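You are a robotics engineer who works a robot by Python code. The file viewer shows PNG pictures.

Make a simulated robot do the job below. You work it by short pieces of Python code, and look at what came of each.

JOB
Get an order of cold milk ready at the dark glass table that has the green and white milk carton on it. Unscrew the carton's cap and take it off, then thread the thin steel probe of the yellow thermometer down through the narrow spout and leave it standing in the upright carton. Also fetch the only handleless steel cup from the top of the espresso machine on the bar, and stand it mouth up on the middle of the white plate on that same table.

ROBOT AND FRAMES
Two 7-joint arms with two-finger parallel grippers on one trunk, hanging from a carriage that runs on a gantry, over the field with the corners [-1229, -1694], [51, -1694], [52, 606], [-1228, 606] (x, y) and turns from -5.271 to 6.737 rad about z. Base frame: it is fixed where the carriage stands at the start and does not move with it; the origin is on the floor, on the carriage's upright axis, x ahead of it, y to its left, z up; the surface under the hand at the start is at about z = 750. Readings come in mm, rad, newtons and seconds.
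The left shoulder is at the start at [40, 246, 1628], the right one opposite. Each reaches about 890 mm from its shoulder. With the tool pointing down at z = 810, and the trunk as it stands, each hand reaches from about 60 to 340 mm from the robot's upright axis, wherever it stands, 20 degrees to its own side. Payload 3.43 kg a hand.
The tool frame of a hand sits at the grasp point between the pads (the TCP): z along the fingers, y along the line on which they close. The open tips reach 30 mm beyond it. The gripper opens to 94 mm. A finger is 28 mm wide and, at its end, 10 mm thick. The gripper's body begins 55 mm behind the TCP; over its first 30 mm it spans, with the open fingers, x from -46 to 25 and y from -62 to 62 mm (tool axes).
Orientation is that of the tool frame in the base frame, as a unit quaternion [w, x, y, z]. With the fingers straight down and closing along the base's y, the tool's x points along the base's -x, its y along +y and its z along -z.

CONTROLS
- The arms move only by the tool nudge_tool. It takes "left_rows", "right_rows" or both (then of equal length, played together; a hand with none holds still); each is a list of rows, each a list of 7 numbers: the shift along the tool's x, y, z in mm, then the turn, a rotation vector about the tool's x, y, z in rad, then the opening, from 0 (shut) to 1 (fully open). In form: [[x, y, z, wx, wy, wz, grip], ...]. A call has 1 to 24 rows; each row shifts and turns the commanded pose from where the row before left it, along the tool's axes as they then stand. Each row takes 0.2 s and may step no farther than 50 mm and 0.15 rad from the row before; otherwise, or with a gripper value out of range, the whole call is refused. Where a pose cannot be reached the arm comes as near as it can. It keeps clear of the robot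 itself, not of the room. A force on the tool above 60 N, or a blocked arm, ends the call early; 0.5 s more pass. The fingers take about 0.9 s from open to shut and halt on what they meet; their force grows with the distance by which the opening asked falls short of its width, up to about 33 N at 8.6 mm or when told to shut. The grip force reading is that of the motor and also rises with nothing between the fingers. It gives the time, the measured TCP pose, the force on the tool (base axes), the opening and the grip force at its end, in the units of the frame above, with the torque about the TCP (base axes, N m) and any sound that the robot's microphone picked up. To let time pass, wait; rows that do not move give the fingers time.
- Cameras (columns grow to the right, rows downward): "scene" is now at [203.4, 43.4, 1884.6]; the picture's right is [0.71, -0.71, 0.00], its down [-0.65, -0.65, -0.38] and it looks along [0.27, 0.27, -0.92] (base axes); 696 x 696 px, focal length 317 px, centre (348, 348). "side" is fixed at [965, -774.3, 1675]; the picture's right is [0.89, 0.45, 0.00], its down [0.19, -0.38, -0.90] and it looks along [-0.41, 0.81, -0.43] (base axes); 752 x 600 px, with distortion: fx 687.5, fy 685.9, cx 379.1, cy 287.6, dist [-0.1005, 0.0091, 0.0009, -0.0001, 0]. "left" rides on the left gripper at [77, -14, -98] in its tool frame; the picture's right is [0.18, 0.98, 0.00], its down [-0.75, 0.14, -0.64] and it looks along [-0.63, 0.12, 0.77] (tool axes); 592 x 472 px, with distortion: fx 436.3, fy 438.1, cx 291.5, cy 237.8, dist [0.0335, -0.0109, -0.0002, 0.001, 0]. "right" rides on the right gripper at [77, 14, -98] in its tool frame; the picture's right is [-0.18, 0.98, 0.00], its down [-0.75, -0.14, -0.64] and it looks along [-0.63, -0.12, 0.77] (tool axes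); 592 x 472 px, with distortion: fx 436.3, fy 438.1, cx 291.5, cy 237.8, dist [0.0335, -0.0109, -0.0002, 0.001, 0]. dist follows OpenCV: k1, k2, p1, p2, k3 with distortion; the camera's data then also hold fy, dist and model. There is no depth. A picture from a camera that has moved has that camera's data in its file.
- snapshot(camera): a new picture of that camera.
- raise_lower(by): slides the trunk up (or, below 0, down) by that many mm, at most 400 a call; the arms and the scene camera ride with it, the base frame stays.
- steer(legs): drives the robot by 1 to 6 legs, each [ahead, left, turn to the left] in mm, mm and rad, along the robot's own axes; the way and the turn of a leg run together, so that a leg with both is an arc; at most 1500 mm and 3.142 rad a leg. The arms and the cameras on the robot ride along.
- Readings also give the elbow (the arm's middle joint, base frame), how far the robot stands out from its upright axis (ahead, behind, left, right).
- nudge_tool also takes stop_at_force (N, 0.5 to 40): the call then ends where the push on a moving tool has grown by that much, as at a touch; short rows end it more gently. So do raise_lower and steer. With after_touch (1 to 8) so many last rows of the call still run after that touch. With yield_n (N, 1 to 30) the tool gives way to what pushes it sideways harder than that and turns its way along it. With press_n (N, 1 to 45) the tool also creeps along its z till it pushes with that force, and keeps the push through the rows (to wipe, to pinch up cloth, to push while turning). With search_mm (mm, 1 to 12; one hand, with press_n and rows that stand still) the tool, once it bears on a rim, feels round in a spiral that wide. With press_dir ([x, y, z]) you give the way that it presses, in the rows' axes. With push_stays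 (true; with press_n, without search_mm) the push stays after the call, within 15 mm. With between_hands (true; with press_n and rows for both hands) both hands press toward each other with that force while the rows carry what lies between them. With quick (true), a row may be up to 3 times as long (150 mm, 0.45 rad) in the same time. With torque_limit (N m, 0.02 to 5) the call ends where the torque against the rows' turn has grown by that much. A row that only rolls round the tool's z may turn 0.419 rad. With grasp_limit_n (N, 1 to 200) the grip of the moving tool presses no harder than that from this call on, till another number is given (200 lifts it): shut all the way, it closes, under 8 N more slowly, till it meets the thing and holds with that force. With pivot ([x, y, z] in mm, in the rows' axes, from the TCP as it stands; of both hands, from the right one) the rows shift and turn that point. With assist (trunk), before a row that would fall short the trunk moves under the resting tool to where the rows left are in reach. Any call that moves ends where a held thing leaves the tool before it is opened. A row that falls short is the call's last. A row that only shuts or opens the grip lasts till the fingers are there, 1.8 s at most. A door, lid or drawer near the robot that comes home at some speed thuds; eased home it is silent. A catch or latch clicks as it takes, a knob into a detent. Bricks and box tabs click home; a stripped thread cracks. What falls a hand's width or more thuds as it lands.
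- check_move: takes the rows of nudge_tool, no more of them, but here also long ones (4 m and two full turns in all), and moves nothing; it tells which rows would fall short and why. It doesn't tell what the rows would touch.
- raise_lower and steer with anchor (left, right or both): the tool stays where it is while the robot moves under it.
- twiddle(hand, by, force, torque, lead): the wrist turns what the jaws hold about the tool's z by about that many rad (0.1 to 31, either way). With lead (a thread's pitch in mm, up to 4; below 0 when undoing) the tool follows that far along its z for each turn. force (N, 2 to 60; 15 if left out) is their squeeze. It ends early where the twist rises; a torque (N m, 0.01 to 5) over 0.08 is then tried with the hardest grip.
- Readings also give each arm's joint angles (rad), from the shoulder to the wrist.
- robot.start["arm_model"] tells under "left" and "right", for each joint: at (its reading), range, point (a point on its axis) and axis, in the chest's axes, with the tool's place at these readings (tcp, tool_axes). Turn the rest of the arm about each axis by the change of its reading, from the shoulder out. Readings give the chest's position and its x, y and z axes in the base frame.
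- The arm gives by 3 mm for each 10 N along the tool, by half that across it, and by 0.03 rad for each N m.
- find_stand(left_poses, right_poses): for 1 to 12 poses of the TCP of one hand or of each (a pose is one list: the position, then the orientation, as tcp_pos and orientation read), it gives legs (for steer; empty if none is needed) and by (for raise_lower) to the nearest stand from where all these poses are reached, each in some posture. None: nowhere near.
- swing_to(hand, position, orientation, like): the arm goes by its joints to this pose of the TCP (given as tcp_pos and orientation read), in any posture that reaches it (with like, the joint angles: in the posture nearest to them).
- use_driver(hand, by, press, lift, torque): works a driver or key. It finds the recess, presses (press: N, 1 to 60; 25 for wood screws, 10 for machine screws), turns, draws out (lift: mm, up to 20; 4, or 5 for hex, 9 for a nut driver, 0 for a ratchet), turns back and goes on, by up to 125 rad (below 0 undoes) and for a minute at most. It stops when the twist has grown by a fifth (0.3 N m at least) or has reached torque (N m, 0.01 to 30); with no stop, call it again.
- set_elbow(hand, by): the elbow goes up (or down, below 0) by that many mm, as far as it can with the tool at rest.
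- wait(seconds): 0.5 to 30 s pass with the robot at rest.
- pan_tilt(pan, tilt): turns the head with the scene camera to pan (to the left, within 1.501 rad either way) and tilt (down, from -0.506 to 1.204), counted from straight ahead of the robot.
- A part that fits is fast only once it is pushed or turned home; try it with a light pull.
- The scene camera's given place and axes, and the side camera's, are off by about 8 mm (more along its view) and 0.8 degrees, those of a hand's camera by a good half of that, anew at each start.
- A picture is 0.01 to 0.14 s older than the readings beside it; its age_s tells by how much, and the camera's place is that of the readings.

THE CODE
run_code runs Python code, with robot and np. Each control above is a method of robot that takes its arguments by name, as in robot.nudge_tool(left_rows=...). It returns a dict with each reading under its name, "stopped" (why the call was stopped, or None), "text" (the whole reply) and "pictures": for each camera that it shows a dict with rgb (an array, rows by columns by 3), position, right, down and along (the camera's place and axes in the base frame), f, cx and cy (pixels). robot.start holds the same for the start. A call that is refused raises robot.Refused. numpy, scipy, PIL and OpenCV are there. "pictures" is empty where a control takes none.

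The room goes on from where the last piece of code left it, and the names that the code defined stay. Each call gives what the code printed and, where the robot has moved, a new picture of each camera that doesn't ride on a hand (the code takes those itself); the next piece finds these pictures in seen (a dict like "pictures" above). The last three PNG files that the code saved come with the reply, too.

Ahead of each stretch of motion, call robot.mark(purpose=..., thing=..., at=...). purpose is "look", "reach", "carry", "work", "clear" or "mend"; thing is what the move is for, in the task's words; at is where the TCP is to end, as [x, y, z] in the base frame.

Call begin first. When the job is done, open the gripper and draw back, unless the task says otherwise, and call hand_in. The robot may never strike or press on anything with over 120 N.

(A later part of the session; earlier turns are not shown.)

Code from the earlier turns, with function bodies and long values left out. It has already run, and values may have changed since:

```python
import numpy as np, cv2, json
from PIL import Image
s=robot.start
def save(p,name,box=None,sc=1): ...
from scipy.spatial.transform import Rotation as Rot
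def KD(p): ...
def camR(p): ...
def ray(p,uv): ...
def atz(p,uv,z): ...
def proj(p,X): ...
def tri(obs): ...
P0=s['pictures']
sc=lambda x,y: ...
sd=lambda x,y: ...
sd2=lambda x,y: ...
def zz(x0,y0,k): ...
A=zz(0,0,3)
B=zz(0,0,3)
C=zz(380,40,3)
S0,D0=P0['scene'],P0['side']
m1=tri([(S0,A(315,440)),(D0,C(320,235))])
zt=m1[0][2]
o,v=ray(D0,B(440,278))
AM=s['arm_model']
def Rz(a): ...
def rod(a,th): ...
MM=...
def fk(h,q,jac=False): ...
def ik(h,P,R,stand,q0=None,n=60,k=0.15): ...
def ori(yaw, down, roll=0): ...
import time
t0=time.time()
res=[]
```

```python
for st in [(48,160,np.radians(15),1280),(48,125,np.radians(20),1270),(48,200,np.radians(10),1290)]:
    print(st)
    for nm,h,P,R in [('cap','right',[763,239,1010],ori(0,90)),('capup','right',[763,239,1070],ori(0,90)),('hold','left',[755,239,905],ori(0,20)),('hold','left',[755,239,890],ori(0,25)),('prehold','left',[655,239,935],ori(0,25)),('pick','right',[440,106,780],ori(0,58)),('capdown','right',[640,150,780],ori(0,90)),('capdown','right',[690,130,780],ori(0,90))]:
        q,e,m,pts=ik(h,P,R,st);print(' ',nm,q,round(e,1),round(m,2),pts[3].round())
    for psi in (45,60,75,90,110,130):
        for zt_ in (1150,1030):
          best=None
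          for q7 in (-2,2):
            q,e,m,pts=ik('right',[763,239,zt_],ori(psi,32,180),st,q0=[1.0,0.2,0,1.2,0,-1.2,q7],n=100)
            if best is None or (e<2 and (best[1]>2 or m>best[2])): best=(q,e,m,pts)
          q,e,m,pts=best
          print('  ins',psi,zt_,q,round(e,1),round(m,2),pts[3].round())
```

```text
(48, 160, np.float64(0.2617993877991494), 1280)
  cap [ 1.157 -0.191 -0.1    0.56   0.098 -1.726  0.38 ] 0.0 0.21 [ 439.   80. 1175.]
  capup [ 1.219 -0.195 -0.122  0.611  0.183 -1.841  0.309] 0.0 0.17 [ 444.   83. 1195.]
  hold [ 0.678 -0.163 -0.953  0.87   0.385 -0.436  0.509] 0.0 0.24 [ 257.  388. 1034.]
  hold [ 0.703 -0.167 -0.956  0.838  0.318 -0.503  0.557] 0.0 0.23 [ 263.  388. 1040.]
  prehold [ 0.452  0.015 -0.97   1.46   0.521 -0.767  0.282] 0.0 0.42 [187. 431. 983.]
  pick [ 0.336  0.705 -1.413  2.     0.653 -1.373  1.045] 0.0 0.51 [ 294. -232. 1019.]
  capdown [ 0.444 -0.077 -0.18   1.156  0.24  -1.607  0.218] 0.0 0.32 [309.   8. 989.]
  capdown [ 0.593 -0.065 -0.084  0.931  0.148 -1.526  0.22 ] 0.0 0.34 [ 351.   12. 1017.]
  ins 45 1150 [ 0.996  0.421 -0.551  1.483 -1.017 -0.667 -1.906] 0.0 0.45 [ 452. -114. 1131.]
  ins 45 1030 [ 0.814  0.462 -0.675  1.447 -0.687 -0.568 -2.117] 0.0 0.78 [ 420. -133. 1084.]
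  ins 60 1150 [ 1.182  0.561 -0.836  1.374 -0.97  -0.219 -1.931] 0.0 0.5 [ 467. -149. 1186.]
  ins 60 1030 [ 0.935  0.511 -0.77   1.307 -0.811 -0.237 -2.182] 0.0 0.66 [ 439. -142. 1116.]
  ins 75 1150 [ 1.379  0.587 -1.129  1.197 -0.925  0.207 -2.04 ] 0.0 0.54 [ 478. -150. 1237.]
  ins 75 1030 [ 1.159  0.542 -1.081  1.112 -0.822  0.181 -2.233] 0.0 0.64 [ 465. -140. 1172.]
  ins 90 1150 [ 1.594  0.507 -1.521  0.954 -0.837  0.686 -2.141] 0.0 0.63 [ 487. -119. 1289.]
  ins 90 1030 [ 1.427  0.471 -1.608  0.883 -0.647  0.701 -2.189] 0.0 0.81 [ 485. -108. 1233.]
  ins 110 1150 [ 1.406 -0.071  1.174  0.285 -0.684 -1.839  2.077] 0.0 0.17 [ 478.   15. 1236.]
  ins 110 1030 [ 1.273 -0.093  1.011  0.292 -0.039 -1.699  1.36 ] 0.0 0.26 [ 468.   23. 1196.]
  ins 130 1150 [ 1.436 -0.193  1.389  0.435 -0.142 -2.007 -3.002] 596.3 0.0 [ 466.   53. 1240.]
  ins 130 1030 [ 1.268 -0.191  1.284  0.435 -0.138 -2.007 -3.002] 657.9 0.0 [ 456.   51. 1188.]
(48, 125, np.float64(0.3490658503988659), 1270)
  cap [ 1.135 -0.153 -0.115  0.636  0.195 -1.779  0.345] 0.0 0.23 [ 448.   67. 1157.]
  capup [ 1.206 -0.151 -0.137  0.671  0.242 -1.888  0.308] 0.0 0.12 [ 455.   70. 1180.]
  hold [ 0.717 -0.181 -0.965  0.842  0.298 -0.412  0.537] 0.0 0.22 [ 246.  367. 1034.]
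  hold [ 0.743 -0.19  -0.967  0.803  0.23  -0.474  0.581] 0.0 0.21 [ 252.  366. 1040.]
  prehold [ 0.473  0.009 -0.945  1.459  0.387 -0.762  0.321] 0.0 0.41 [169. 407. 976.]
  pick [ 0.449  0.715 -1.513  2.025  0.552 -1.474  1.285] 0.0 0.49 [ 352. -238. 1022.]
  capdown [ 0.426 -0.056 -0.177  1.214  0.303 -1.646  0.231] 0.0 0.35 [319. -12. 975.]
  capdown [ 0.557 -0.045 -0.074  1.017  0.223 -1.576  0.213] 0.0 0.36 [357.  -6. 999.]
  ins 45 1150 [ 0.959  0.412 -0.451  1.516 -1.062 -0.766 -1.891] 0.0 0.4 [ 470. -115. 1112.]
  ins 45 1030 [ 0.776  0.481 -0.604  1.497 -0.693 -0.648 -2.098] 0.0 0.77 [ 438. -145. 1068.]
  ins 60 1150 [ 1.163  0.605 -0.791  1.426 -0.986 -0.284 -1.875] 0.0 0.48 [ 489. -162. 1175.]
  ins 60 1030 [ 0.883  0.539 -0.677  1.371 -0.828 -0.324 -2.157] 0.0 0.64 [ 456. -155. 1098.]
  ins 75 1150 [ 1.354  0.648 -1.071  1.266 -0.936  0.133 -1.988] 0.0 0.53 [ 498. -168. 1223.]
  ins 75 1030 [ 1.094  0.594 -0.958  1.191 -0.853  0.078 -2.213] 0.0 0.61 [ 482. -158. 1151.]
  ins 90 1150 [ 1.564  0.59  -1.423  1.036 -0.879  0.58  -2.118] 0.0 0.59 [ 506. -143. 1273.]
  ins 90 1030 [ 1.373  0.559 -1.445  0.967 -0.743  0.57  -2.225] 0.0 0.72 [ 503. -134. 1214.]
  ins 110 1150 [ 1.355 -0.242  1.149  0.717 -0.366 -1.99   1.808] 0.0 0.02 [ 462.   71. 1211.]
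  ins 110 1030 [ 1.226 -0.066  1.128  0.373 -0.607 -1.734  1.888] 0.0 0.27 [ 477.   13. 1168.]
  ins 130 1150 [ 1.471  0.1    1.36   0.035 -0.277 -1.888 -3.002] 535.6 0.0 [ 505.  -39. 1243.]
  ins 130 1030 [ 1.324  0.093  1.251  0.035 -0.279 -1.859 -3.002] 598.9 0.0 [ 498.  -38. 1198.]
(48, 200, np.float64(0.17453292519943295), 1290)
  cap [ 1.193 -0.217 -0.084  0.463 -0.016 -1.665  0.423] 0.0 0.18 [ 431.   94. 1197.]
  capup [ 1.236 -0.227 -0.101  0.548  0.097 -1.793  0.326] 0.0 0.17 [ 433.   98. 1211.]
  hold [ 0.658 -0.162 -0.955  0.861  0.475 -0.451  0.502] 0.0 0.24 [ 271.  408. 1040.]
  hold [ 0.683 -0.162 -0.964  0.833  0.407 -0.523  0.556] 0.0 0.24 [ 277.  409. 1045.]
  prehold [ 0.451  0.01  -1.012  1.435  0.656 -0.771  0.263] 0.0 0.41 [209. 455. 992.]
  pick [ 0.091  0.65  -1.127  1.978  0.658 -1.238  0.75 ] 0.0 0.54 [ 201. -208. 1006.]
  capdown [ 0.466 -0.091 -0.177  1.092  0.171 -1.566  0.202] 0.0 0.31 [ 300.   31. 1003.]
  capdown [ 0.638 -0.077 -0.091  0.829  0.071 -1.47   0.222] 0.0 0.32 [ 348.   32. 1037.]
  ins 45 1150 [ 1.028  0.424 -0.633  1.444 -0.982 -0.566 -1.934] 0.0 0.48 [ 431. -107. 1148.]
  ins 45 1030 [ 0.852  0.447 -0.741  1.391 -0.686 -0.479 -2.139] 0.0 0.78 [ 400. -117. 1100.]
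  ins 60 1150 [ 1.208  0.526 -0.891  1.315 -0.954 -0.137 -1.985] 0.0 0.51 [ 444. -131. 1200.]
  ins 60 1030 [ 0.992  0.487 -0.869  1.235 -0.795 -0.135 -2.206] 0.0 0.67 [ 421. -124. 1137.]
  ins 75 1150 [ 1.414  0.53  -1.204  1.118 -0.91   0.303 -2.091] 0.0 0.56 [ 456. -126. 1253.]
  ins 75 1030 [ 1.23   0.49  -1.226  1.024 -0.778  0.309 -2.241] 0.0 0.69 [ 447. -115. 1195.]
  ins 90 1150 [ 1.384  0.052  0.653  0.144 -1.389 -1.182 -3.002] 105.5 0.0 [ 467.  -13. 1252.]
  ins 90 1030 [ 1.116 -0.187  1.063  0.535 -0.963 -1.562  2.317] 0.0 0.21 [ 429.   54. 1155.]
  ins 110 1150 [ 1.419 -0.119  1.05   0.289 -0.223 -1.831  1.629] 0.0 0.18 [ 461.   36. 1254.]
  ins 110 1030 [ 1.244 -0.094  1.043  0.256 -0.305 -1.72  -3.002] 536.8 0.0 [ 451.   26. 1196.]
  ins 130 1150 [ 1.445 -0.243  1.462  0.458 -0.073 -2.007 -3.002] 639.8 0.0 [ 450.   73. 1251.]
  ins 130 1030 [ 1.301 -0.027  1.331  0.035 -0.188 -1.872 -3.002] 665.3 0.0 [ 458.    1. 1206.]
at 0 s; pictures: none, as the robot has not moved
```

```python
from scipy.spatial.transform import Slerp
L=dict(s)
def upd(r,show=True):
    global L
    for k,v in r.items():
        if k!='pictures': L[k]=v
    if show:
        print('stopped:',r['stopped'],'t',r.get('clock'))
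        for h in('left','right'):
            print(' ',h,L[h+'_tcp_pos'],'F',L[h+'_wrist_force'],'T',L[h+'_torque'],'w',L[h+'_grip_width'],'gf',L[h+'_grip_force'],'q',L[h+'_joint angles'])
        print('  base',L['robot x, y, heading'],L['chest position'])
        ex={k:v for k,v in r.items() if k not in s}
        if ex: print('  extra',ex)
    return r
def q2R(q): return Rot.from_quat([q[1],q[2],q[3],q[0]]).as_matrix()
def R2q(R): q=Rot.from_matrix(R).as_quat(); return [q[3],q[0],q[1],q[2]]
def pose(h): return np.array(L[h+'_tcp_pos'],float),q2R(L[h+'_orientation'])
def stand(): c=L['chest position']; return (c[0],c[1],L['robot x, y, heading'][2],c[2])
def ease(n,a=0.25):
    t=np.linspace(0,1,n*20+1);v=np.minimum(1,np.minimum(t,1-t)/a+0.08);c=np.r_[0,np.cumsum((v[1:]+v[:-1])/2)];return (c/c[-1])[20::20]
def bez(pts,u):
    pts=np.array(pts,float);t=np.linspace(0,1,400)[:,None,None];P=np.repeat(pts[None],400,0)
    while P.shape[1]>1: P=P[:,:-1]*(1-t)+P[:,1:]*t
    P=P[:,0];d=np.r_[0,np.cumsum(np.linalg.norm(np.diff(P,axis=0),axis=1))]
    if d[-1]<1e-6: return np.repeat(P[:1],len(u),0)
    return np.array([np.interp(u*d[-1],d,P[:,i]) for i in range(3)]).T
def path(h,ctrl,R1,n,g0,g1=None,start=None,rr=(0,1),gr=(0,1),a=0.25):
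    P,R=start or pose(h);u=ease(n,a);Ps=bez([P]+list(ctrl),u)
    R1=R if R1 is None else R1;g1=g0 if g1 is None else g1
    Rs=Slerp([0,1],Rot.from_matrix([R,R1]))(np.clip((u-rr[0])/(rr[1]-rr[0]),0,1)).as_matrix()
    gs=g0+(g1-g0)*np.clip((u-gr[0])/(gr[1]-gr[0]),0,1)
    return list(zip(Ps,Rs,gs))
def rows(h,ps,start=None):
    P,R=start or pose(h);out=[]
    for p,r,g in ps:
        out.append([float(v) for v in np.r_[R.T@(p-P),Rot.from_matrix(R.T@r).as_rotvec(),g]]);P,R=p,r
    return out
def sim(h,ps,st=None,q=None,every=4):
    q=np.array(L[h+'_joint angles']) if q is None else q
    for i,(p,r,g) in enumerate(ps):
        q,e,m,pts=ik(h,p,r,st or stand(),q,n=20,k=0.1)
        if i%every==0 or i==len(ps)-1 or e>2: print(h,i,p.round(),q.round(2),round(e,1),round(m,2),'elb',pts[3].round(),'wr',pts[5].round())
    return q
def mx(rw): a=np.array(rw);return round(np.linalg.norm(a[:,:3],axis=1).max(),1),round(np.linalg.norm(a[:,3:6],axis=1).max(),3)
def leg(x,y,th):
    x0,y0,t0=L['robot x, y, heading'];d=Rz(-t0)[:2,:2]@np.array([x-x0,y-y0]);w=th-t0
    V=np.eye(2) if abs(w)<1e-6 else np.array([[np.sin(w),-(1-np.cos(w))],[1-np.cos(w),np.sin(w)]])/w
    return [float(v) for v in np.r_[np.linalg.solve(V,d),w]]
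def snap(c):
    r=robot.snapshot(camera=c);return r['pictures'][c]
th=np.radians(19);print(leg(47,135,th))
pr=Rz(th)@np.array([584,-11,0])+[47,135,0];print(pr)
for dz in (130,160):
  for z in (1628-dz,1350,1275):
    print(z,ik('right',pr+[0,0,1273-dz],ori(19,90),(47,135,th,z))[:3],ik('left',[415,490,1199-dz],ori(0,90),(47,135,th,z))[:3])
```

```text
[67.90488849375619, 124.18042184061588, 0.33061255787892263]
[602.764 314.731   0.   ]
1498 (array([ 0.664, -0.23 , -0.428,  1.172,  0.311, -1.877,  0.177]), np.float64(2.7336764337991567e-13), np.float64(0.13002459756939144)) (array([ 0.141,  0.066, -0.18 ,  1.783,  0.262, -1.922, -0.409]), np.float64(2.482575555117409e-13), np.float64(0.08471990469367618))
1350 (array([ 0.843, -0.261, -0.369,  1.31 ,  0.189, -2.007,  0.28 ]), np.float64(87.63400552743536), np.float64(0.0)) (array([ 0.34 ,  0.026, -0.115,  2.004,  0.089, -2.007, -0.296]), np.float64(163.61241880301574), np.float64(0.0))
1275 (array([ 0.984, -0.299, -0.311,  1.3  ,  0.146, -2.007,  0.309]), np.float64(151.11666952961437), np.float64(0.0)) (array([ 0.527,  0.01 , -0.102,  2.066,  0.068, -2.007, -0.284]), np.float64(285.6999615757466), np.float64(0.0))
1468 (array([ 0.664, -0.23 , -0.428,  1.172,  0.311, -1.877,  0.177]), np.float64(2.7336764337991567e-13), np.float64(0.13002459756939144)) (array([ 0.141,  0.066, -0.18 ,  1.783,  0.262, -1.922, -0.409]), np.float64(2.482575555117409e-13), np.float64(0.08471990469367618))
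1350 (array([ 0.797, -0.247, -0.391,  1.298,  0.218, -2.007,  0.26 ]), np.float64(59.72081468958103), np.float64(0.0)) (array([ 0.282,  0.036, -0.125,  1.97 ,  0.11 , -2.007, -0.307]), np.float64(118.41921376988765), np.float64(0.0))
1275 (array([ 0.923, -0.284, -0.335,  1.31 ,  0.16 , -2.007,  0.3  ]), np.float64(127.01100957378507), np.float64(0.0)) (array([ 0.445,  0.015, -0.106,  2.045,  0.073, -2.007, -0.287]), np.float64(235.37616754533911), np.float64(0.0))
at 0 s; pictures: none, as the robot has not moved
```

```python
robot.mark(purpose='reach',thing="milk carton and its cap",at=[763,239,1010])
r=upd(robot.steer(legs=[leg(47,135,th)],anchor='left'))
print(r['text'])
R1=snap('right');save(R1,'a.png',None,1.6)
pl=path('left',[[480,330,1190],[625,245,1178]],ori(0,22),13,1)
prr=path('right',[[725,250,1273]],ori(19,90),13,1,0.55)
sim('left',pl);sim('right',prr)
print(mx(rows('left',pl)),mx(rows('right',prr)))
print(robot.check_move(left_rows=rows('left',pl),right_rows=rows('right',prr))['text'])
for z in (1410,1340,1275):
    st=stand()[:3]+(z,)
    print(z,ik('right',[725,250,1055],ori(19,90),st)[:3],ik('left',[625,245,960],ori(0,22),st)[:3])
```

```text
stopped: None t 1.0
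  left [415.2, 489.6, 1199.2] F [0.4, -0.7, 0.0] T [0.0, 0.01, -0.01] w 94.0 gf 0.0 q [0.127, 0.152, 0.433, 1.717, 0.251, -1.908, -0.703]
  right [588.6, 6.9, 1274.0] F [-0.5, 0.6, -0.4] T [0.01, -0.05, -0.01] w 94.1 gf 0.2 q [0.663, -0.232, -0.417, 1.173, 0.281, -1.876, 0.199]
  base [7.8, 6.5, 0.025] [4.7, 6.5, 1627.9]
  extra {'cut short': 'leg 1'}
clock: 1.0
left_tcp_pos: [415.2, 489.6, 1199.2]
left_orientation: [0.0, -0.001, 1.0, 0.0]
left_wrist_force: [0.4, -0.7, 0.0]
left_torque: [0.0, 0.01, -0.01]
left_grip_width: 94.0
left_grip_force: 0.0
left_joint angles: [0.127, 0.152, 0.433, 1.717, 0.251, -1.908, -0.703]
left_elbow: [108.0, 319.3, 1303.0]
right_tcp_pos: [588.6, 6.9, 1274.0]
right_orientation: [0.0, -0.01, 1.0, 0.0]
right_wrist_force: [-0.5, 0.6, -0.4]
right_torque: [0.01, -0.05, -0.01]
right_grip_width: 94.1
right_grip_force: 0.2
right_joint angles: [0.663, -0.232, -0.417, 1.173, 0.281, -1.876, 0.199]
right_elbow: [272.9, -142.6, 1388.4]
trunk travel left (down, up): [-781.0, 0.0]
robot x, y, heading: [7.8, 6.5, 0.025]
stands out: [631.0, 94.0, 535.0, 315.0]
chest position: [4.7, 6.5, 1627.9]
chest axes: [[0.9998, 0.0201, -0.0001], [-0.0201, 0.9998, -0.0001], [0.0001, 0.0001, 1.0]]
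head pan, tilt: [0.785, 1.18]
cut short: leg 1
left 0 [ 418.  483. 1199.] [ 0.13  0.13  0.43  1.73  0.25 -1.89 -0.71] 0.0 0.12 elb [ 107.  313. 1300.] wr [ 413.  483. 1389.]
left 4 [ 470.  387. 1192.] [ 0.08 -0.2   0.43  1.89  0.33 -1.49 -0.82] 0.0 0.2 elb [  95.  199. 1297.] wr [ 393.  387. 1366.]
left 8 [ 556.  293. 1184.] [-0.04 -0.11  0.19  1.76 -0.16 -0.83 -0.1 ] 0.0 0.3 elb [  55.  224. 1289.] wr [ 409.  293. 1305.]
left 12 [ 625.  245. 1178.] [ 0.07  0.1  -0.17  1.48  0.1  -0.36  0.12] 0.0 0.5 elb [  91.  284. 1293.] wr [ 449.  245. 1249.]
right 0 [ 592.   12. 1274.] [ 0.67 -0.24 -0.42  1.16  0.29 -1.87  0.19] 0.0 0.14 elb [ 274. -141. 1391.] wr [ 592.   12. 1464.]
right 4 [ 637.   93. 1274.] [ 1.01 -0.4  -0.26  0.52  0.05 -1.58  0.34] 29.0 0.0 elb [ 325.  -92. 1489.] wr [ 644.   77. 1459.]
right 5 [ 650.  117. 1274.] [ 1.09 -0.4  -0.21  0.38  0.   -1.52  0.38] 66.5 0.0 elb [ 336.  -93. 1513.] wr [ 655.   71. 1462.]
right 6 [ 663.  140. 1273.] [ 1.06 -0.4  -0.24  0.43  0.01 -1.55  0.36] 92.9 0.0 elb [ 332.  -92. 1504.] wr [ 651.   75. 1463.]
right 7 [ 677.  164. 1273.] [ 1.06 -0.4  -0.25  0.43  0.01 -1.55  0.35] 125.4 0.0 elb [ 332.  -92. 1505.] wr [ 651.   76. 1463.]
right 8 [ 690.  188. 1273.] [ 1.06 -0.39 -0.26  0.43  0.01 -1.56  0.35] 164.7 0.01 elb [ 333.  -94. 1504.] wr [ 652.   73. 1462.]
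right 9 [ 703.  211. 1273.] [ 1.06 -0.39 -0.27  0.43  0.01 -1.56  0.34] 202.9 0.01 elb [ 333.  -95. 1504.] wr [ 652.   72. 1461.]
right 10 [ 715.  232. 1273.] [ 1.06 -0.39 -0.28  0.43  0.01 -1.56  0.33] 234.9 0.02 elb [ 334.  -96. 1503.] wr [ 652.   71. 1460.]
right 11 [ 722.  244. 1273.] [ 1.06 -0.38 -0.29  0.43  0.01 -1.57  0.32] 255.3 0.02 elb [ 334.  -97. 1503.] wr [ 652.   70. 1459.]
right 12 [ 725.  250. 1273.] [ 1.06 -0.38 -0.29  0.43  0.01 -1.57  0.32] 264.3 0.02 elb [ 334.  -97. 1503.] wr [ 652.   70. 1459.]
(np.float64(32.1), np.float64(0.116)) (np.float64(27.2), np.float64(0.03))
right hand would fall short: row 6, 7, 8, 9, 10, 11, 12, 13 (row 6: joint 2 at its end (1 is at the shoulder); short by 25.0 mm and 0.035 rad; no clear posture reaches the last pose from here; with assist the robot looks for a place from which the rows are in reach)
1410 (array([ 1.062, -0.381, -0.29 ,  0.435,  0.006, -1.569,  0.322]), np.float64(264.3406012694426), np.float64(0.02005899341369366)) (array([ 0.067,  0.094, -0.165,  1.483,  0.09 , -0.358,  0.115]), np.float64(4.291667213216451e-13), np.float64(0.49518346553063863))
1340 (array([ 1.167, -0.397, -0.226,  0.435,  0.003, -1.649,  0.326]), np.float64(255.7847274149476), np.float64(0.003958936611676123)) (array([ 0.072,  0.159, -0.206,  1.681,  0.109, -0.555,  0.165]), np.float64(2.8643428081201117e-13), np.float64(0.5605511740051722))
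1275 (array([ 1.264, -0.401, -0.174,  0.435, -0.   , -1.727,  0.33 ]), np.float64(259.5211401327805), np.float64(0.0)) (array([ 0.109,  0.196, -0.212,  1.827,  0.099, -0.732,  0.196]), np.float64(2.779637470899276e-13), np.float64(0.5975051216457516))
at 1 s; pictures: scene, side, a.png
```

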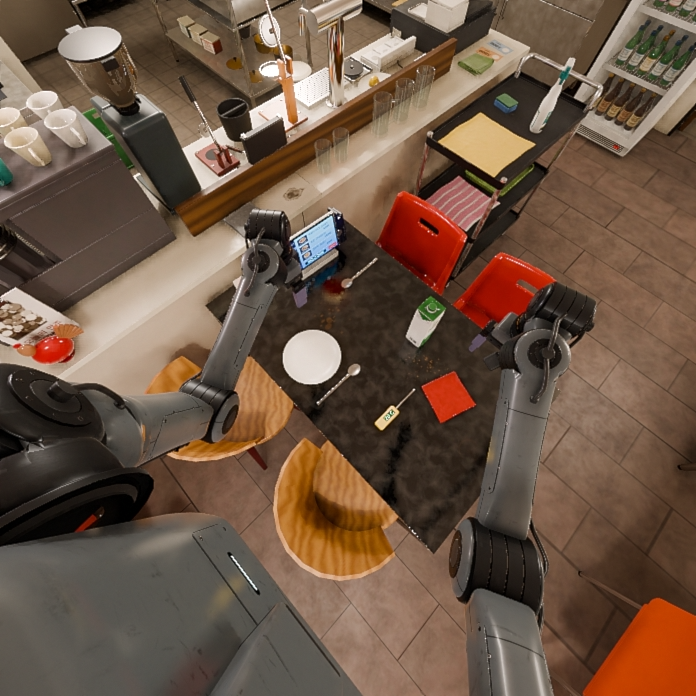

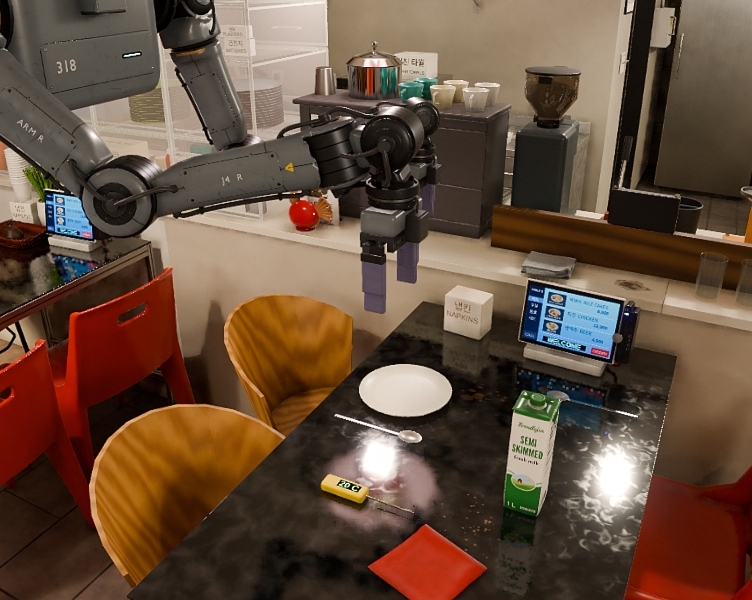

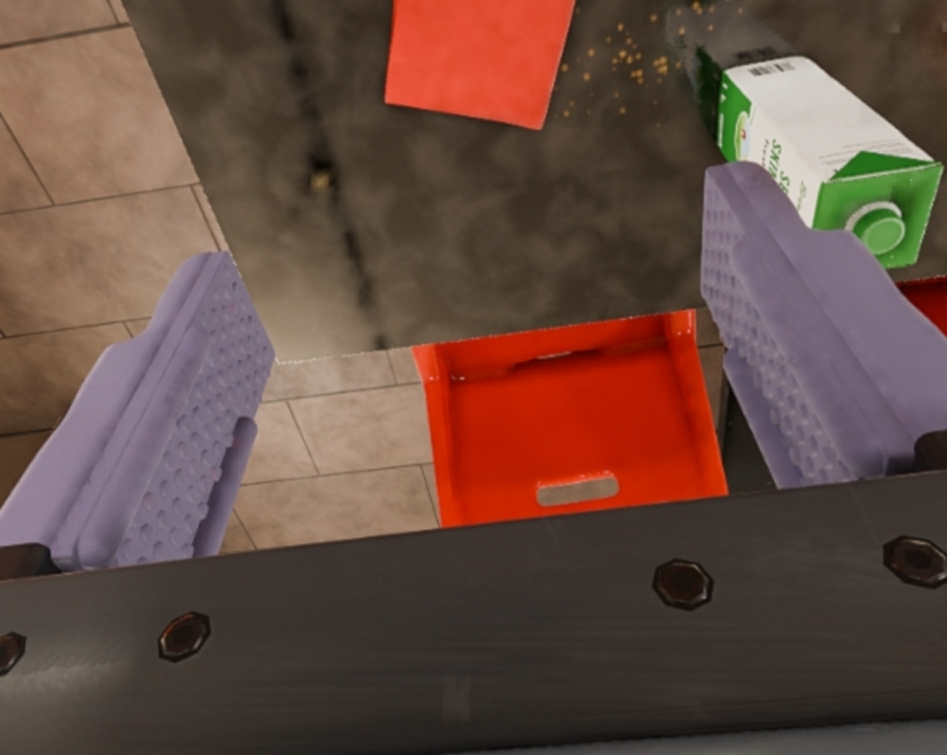

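```python
r=upd(robot.steer(legs=[leg(47,135,th)]))
R2=snap('right');save(R2,'a.png',None,1.6)
L2=snap('left');save(L2,'b.png',None,1.6)
pl=path('left',[[440,400,1190],[625,245,1178]],ori(0,22),17,1)
prr=path('right',[[725,250,1273]],ori(19,90),17,1,0.55)
sim('left',pl);sim('right',prr)
print(mx(rows('left',pl)),mx(rows('right',prr)))
print(robot.check_move(left_rows=rows('left',pl),right_rows=rows('right',prr))['text'])
for z in (1410,1340,1275):
    st=stand()[:3]+(z,)
    print(z,ik('right',[725,250,1055],ori(19,90),st)[:3],ik('left',[625,245,960],ori(0,22),st)[:3])
```

```text
stopped: None t 2.6
  left [291.6, 718.4, 1197.7] F [0.4, -0.1, 0.0] T [0.0, -0.01, -0.03] w 94.0 gf 0.0 q [0.127, 0.152, 0.433, 1.717, 0.251, -1.908, -0.705]
  right [602.9, 311.8, 1274.1] F [0.2, -0.7, -0.2] T [0.04, -0.02, 0.02] w 94.1 gf 0.1 q [0.663, -0.232, -0.417, 1.173, 0.281, -1.876, 0.199]
  base [42.3, 136.3, 0.328] [44.0, 135.8, 1627.8]
left 0 [ 295.  711. 1198.] [ 0.12  0.13  0.42  1.73  0.25 -1.9  -0.7 ] 0.0 0.11 elb [  49.  459. 1300.] wr [ 292.  710. 1387.]
left 4 [ 354.  594. 1194.] [-0.01 -0.1   0.26  1.95  0.37 -1.67 -0.73] 0.0 0.3 elb [  35.  365. 1290.] wr [ 302.  588. 1377.]
left 8 [ 446.  446. 1189.] [-0.18 -0.24 -0.01  1.97  0.09 -1.17 -0.37] 0.0 0.16 elb [   2.  294. 1299.] wr [ 333.  437. 1342.]
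left 12 [ 555.  311. 1182.] [ 0.05  0.03 -0.62  1.62  0.31 -0.66  0.07] 0.0 0.43 elb [  46.  387. 1290.] wr [ 396.  306. 1286.]
left 16 [ 625.  245. 1178.] [ 0.31 -0.03 -0.91  1.24  0.44 -0.39  0.28] 0.0 0.38 elb [ 129.  389. 1312.] wr [ 449.  245. 1249.]
right 0 [ 605.  311. 1274.] [ 0.67 -0.23 -0.41  1.17  0.29 -1.88  0.19] 0.0 0.13 elb [ 346.   72. 1389.] wr [ 605.  311. 1464.]
right 4 [ 632.  297. 1274.] [ 0.71 -0.22 -0.36  1.1   0.28 -1.85  0.14] 0.0 0.16 elb [ 359.   72. 1399.] wr [ 632.  297. 1464.]
right 8 [ 669.  279. 1274.] [ 0.79 -0.21 -0.27  0.98  0.24 -1.79  0.1 ] 0.0 0.2 elb [ 377.   71. 1416.] wr [ 669.  279. 1464.]
right 12 [ 705.  260. 1273.] [ 0.88 -0.19 -0.19  0.83  0.17 -1.73  0.09] 0.0 0.21 elb [ 399.   69. 1439.] wr [ 705.  260. 1463.]
right 16 [ 725.  250. 1273.] [ 0.94 -0.17 -0.14  0.73  0.09 -1.68  0.13] 0.0 0.23 elb [ 412.   67. 1455.] wr [ 725.  250. 1463.]
(np.float64(43.6), np.float64(0.091)) (np.float64(10.2), np.float64(0.001))
left hand would fall short: row 7, 8, 9, 10, 11, 12, 13, 14, 15, 16, 17 (row 7: the arm would meet the robot's body; short by 31.0 mm and 0.07 rad; another posture of the arm reaches the last pose; with assist the robot looks for a place from which the rows are in reach)
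1410 (array([ 0.936, -0.172, -0.135,  0.731,  0.073, -1.678,  0.142]), np.float64(2.274110493509921e-13), np.float64(0.22944866813010134)) (array([ 0.291, -0.045, -0.872,  1.24 ,  0.43 , -0.378,  0.237]), np.float64(2.411964756930262e-13), np.float64(0.3564031829799709))
1340 (array([ 0.978, -0.17 , -0.171,  0.852,  0.179, -1.842,  0.059]), np.float64(1.27590309029594e-12), np.float64(0.1648298656128082)) (array([ 0.327,  0.01 , -0.912,  1.453,  0.466, -0.582,  0.215]), np.float64(2.1287895233223783e-13), np.float64(0.41180351935953674))
1275 (array([ 1.053, -0.167, -0.184,  0.9  ,  0.205, -1.967,  0.042]), np.float64(7.002889573178394e-14), np.float64(0.0402751441965683)) (array([ 0.395,  0.042, -0.943,  1.603,  0.501, -0.763,  0.201]), np.float64(2.495774896883272e-13), np.float64(0.4435928619232863))
at 3 s; pictures: scene, side, a.png, b.png
```

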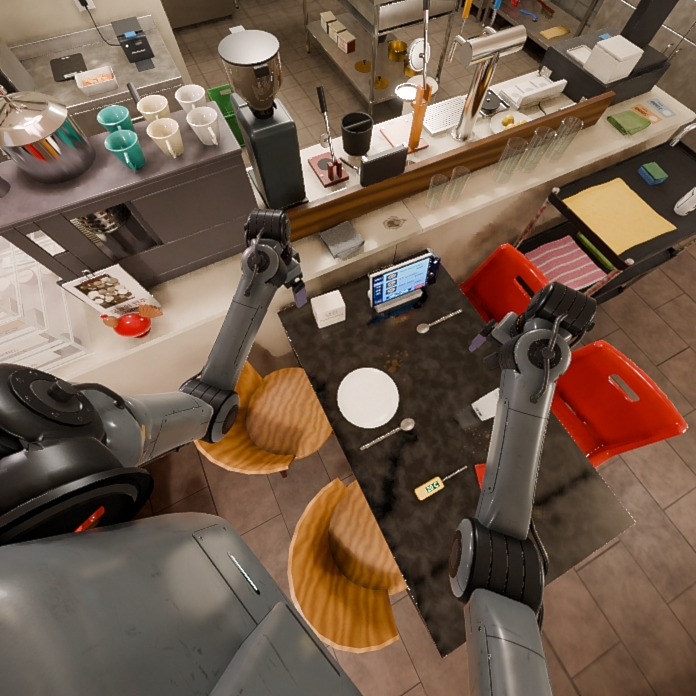

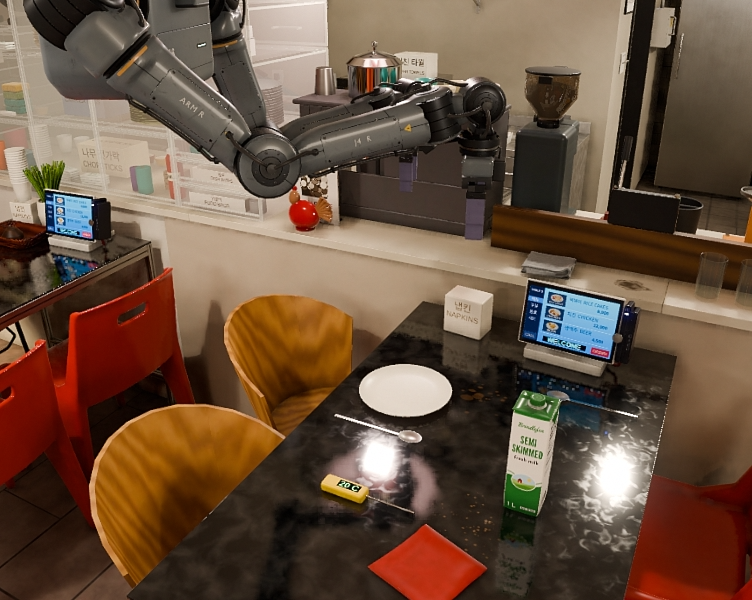

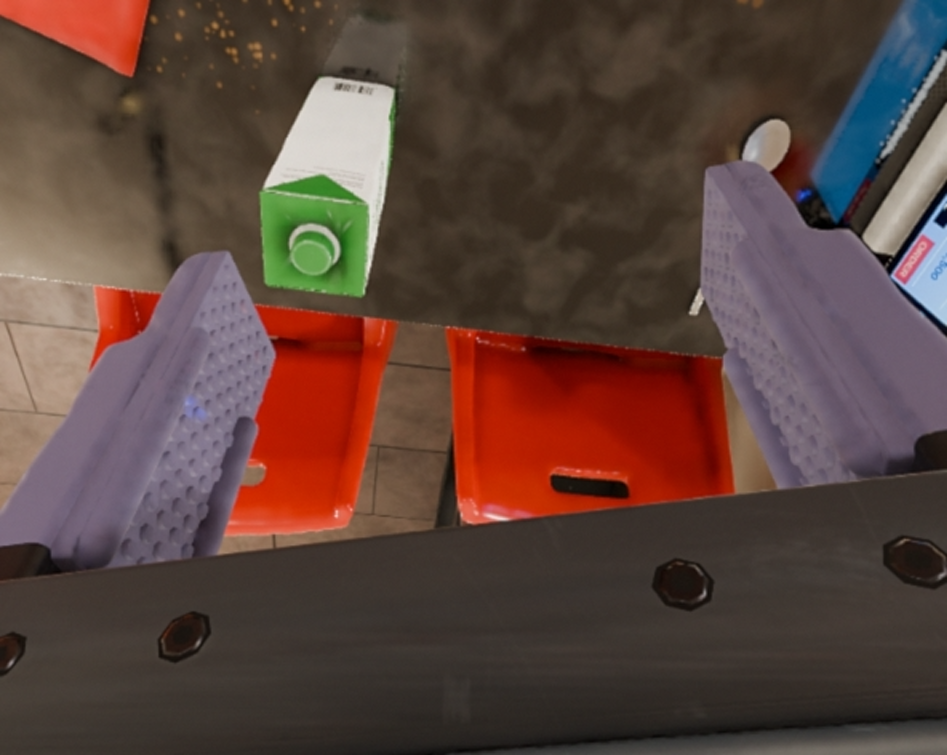

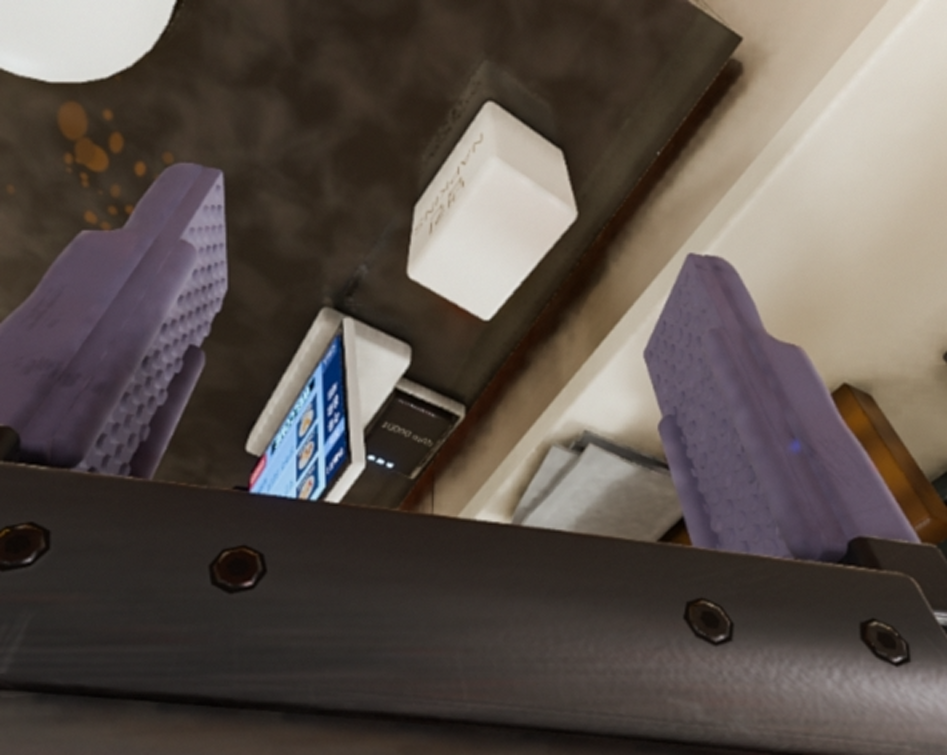

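```python
H=zz(0,0,1.6)
print('cap',tri([(P0['right'],H(921,228)),(R1,H(884,235)),(R2,H(311,258))]))
for uv in [(261,190),(368,204),(363,295),(266,285)]: print(atz(R2,H(*uv),974))
for ctrl,rr in [([[560,560,1180]],(0,1)),([[560,560,1180]],(0.2,1)),([[600,480,1150]],(0.1,1)),([[520,520,1180]],(0,0.8)),([[650,600,1180]],(0,1))]:
    pl=path('left',ctrl+[[625,245,1170]],ori(0,22),18,1)
    prr=path('right',[[740,248,1273]],ori(19,90),18,1,0.55)
    print(ctrl,rr,mx(rows('left',pl)),robot.check_move(left_rows=rows('left',pl),right_rows=rows('right',prr))['text'])
```

```text
cap (array([758.144, 234.308, 984.999]), [0.9, 1.2, 1.5])
[723.978 202.621 974.   ]
[723.828 266.903 974.   ]
[790.095 266.691 974.   ]
[791.369 202.486 974.   ]
[[560, 560, 1180]] (0, 1) (np.float64(42.1), np.float64(0.086)) every row is in reach
[[560, 560, 1180]] (0.2, 1) (np.float64(42.1), np.float64(0.086)) every row is in reach
[[600, 480, 1150]] (0.1, 1) (np.float64(42.0), np.float64(0.086)) every row is in reach
[[520, 520, 1180]] (0, 0.8) (np.float64(41.3), np.float64(0.086)) every row is in reach
[[650, 600, 1180]] (0, 1) (np.float64(44.6), np.float64(0.086)) every row is in reach
at 3 s; pictures: scene, side
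```

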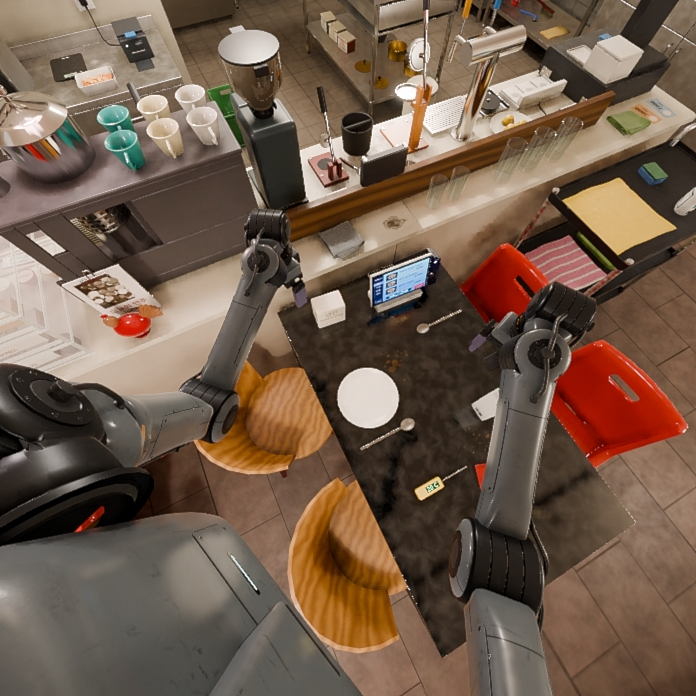

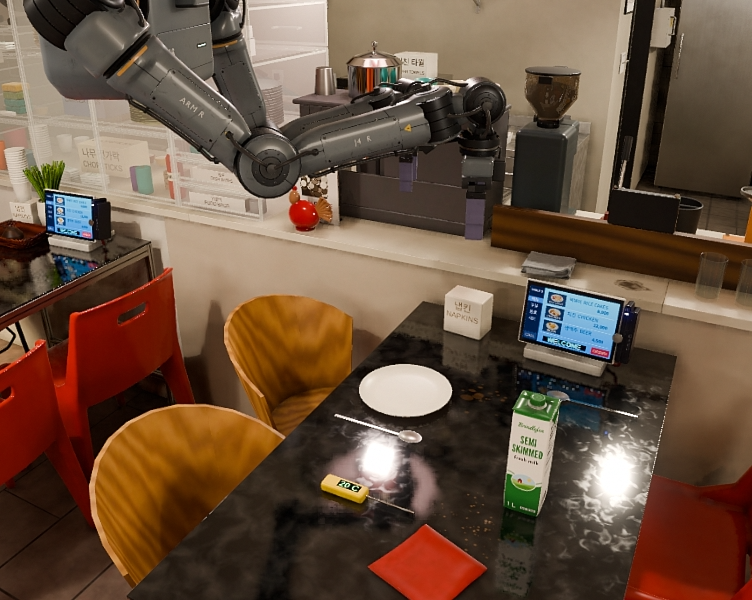

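```python
robot.mark(purpose='reach',thing="milk carton and its cap",at=[760,237,1008])
pl=path('left',[[540,540,1182],[630,240,1172]],ori(0,22),18,1)
prr=path('right',[[742,242,1273]],ori(19,90),18,1,0.6)
r=upd(robot.nudge_tool(left_rows=rows('left',pl),right_rows=rows('right',prr)))
R3=snap('right');save(R3,'a.png',None,1.6)
if not r['stopped'] and np.linalg.norm(pose('left')[0]-[630,240,1172])<10:
    r=upd(robot.raise_lower(by=-225))
    R4=snap('right');save(R4,'b.png',None,1.6)
    L4=snap('left');save(L4,'c.png',None,1.6)
```

```text
stopped: None t 7.7
  left [629.1, 241.8, 1173.2] F [-0.6, -0.6, -1.0] T [-0.03, 0.01, 0.0] w 94.0 gf 0.0 q [0.22, -0.154, -0.691, 1.208, 0.361, -0.302, 0.059]
  right [740.8, 240.9, 1274.1] F [0.1, 0.6, 0.0] T [-0.02, 0.01, 0.01] w 58.1 gf 0.2 q [1.009, -0.171, -0.113, 0.599, 0.148, -1.62, 0.051]
  base [42.4, 136.8, 0.328] [44.1, 136.3, 1627.8]
  extra {"left joints allow a turn about the tool's z of": [5.411, 0.0], "right joints allow a turn about the tool's z of": [3.491, -3.84]}
stopped: None t 11.0
  left [630.1, 242.0, 950.3] F [0.9, 0.2, -0.1] T [0.0, 0.01, -0.03] w 94.0 gf 0.1 q [0.22, -0.154, -0.693, 1.21, 0.361, -0.304, 0.059]
  right [740.9, 242.3, 1048.5] F [-0.3, 0.2, 0.5] T [0.0, -0.02, 0.02] w 58.1 gf 0.0 q [1.007, -0.171, -0.115, 0.604, 0.15, -1.623, 0.047]
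  base [42.4, 136.8, 0.328] [44.5, 137.3, 1402.6]
at 11 s; pictures: scene, side, a.png, b.png, c.png
```

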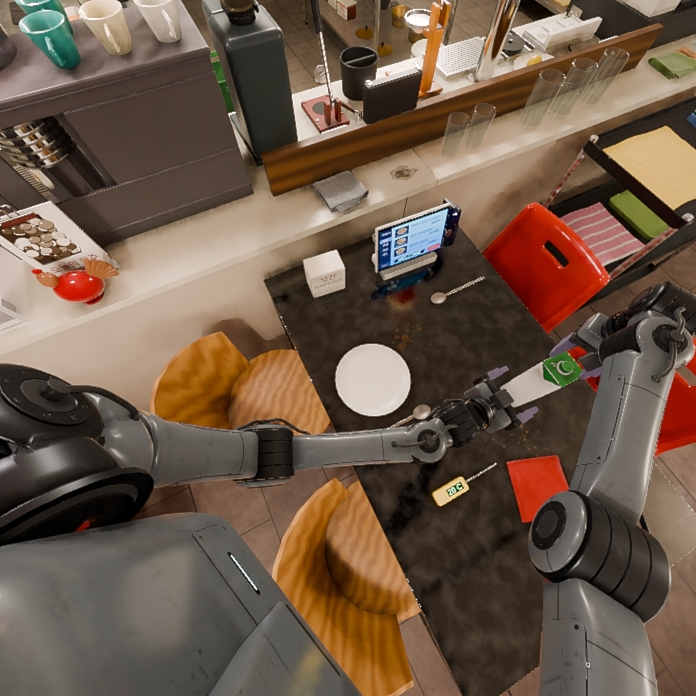

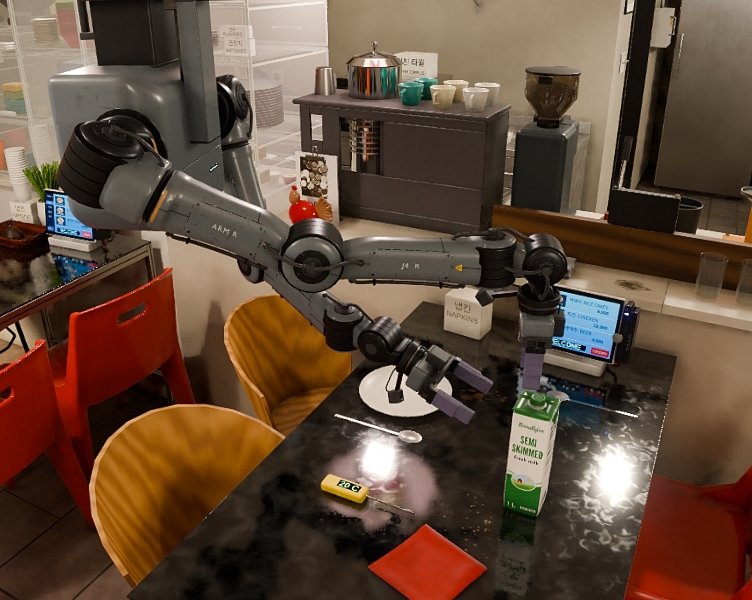

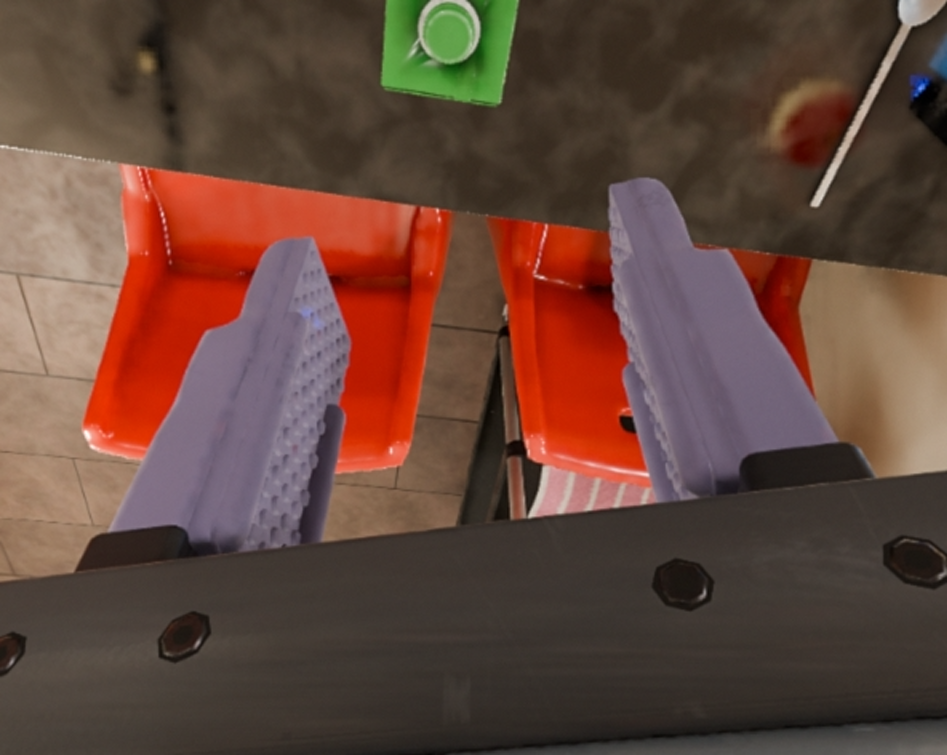

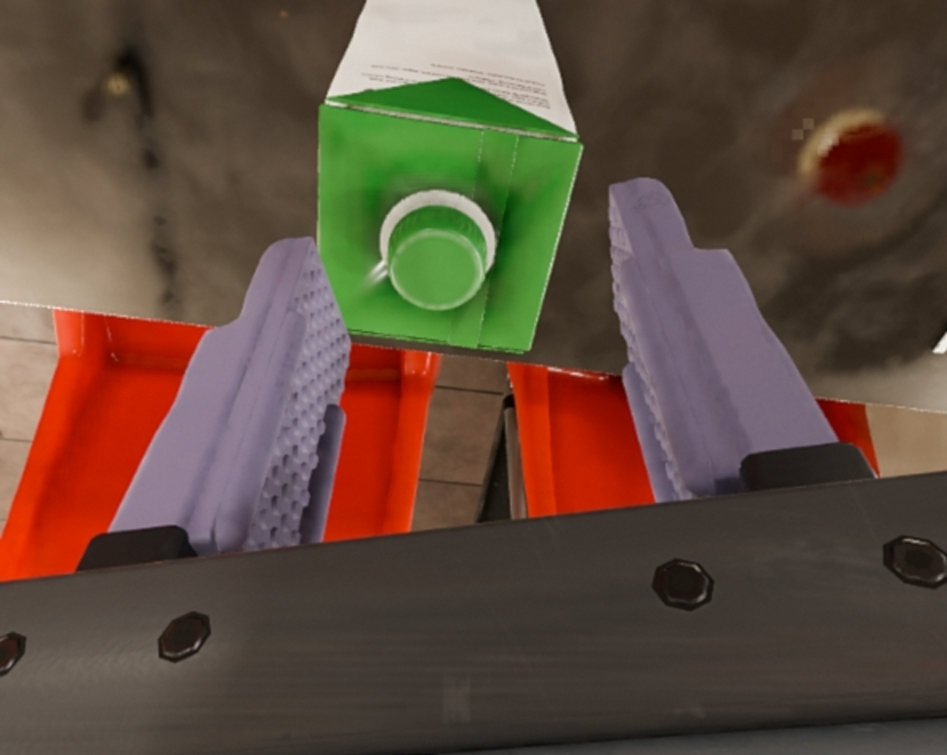

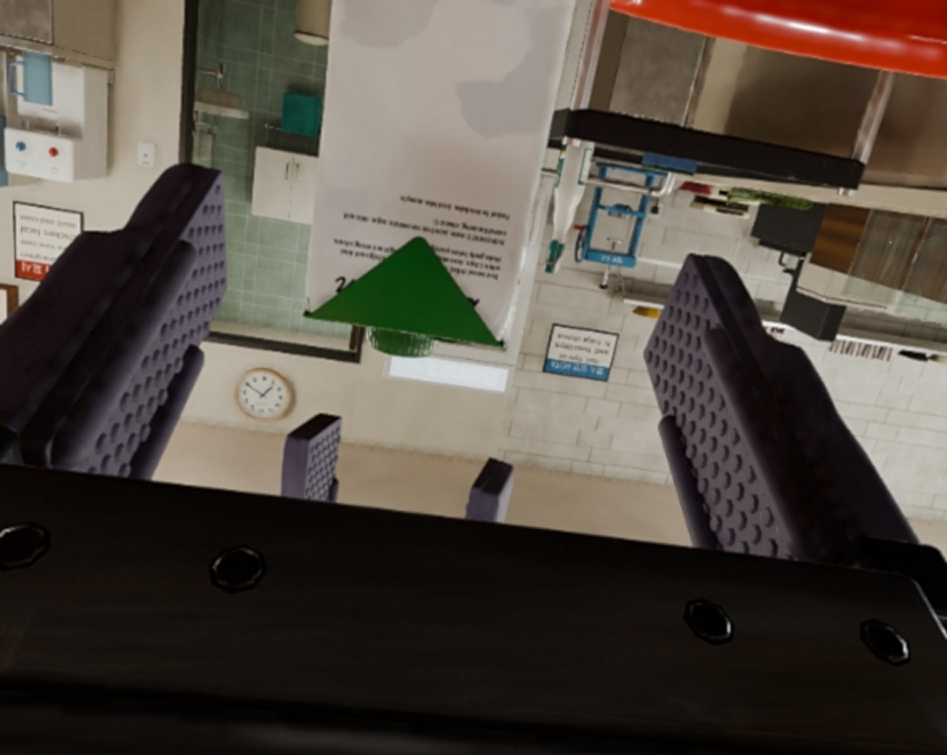

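```python
S4,D4=seen['scene'],seen['side']
POS4=(pose('left'),pose('right'))
def grid(p,box,k,step=10,marks=None,gain=1):
    im=p['rgb'][box[1]:box[3],box[0]:box[2]]
    if gain!=1: im=(255*(im/255.)**(1/gain)).astype(np.uint8)
    im=cv2.resize(im,None,fx=k,fy=k,interpolation=cv2.INTER_CUBIC).copy()
    for x in range((box[0]//step+1)*step,box[2],step):
        X=int((x-box[0]+.5)*k);cv2.line(im,(X,0),(X,8),(255,255,0),1);cv2.putText(im,str(x),(X-12,20),0,0.38,(255,255,0),1)
    for y in range((box[1]//step+1)*step,box[3],step):
        Y=int((y-box[1]+.5)*k);cv2.line(im,(0,Y),(8,Y),(255,255,0),1);cv2.putText(im,str(y),(10,Y+4),0,0.38,(255,255,0),1)
    if marks is not None:
        for u,v in np.atleast_2d(marks):
            if abs(u)<5e3 and abs(v)<5e3: cv2.circle(im,(int(round((u-box[0]+.5)*k-.5)),int(round((v-box[1]+.5)*k-.5))),2,(255,0,255),-1)
    return im
def sv(im,n): Image.fromarray(im).save(n)
sv(grid(R4,(180,40,420,240),5),'a.png')
sv(np.hstack([grid(R2,(150,100,250,200),6),grid(R3,(230,0,330,100),6)]),'b.png')
sv(np.hstack([grid(R1,(492,85,592,185),6),grid(D4,(490,350,590,450),6)]),'c.png')
```

```text
at 11 s; pictures: a.png, b.png, c.png
```

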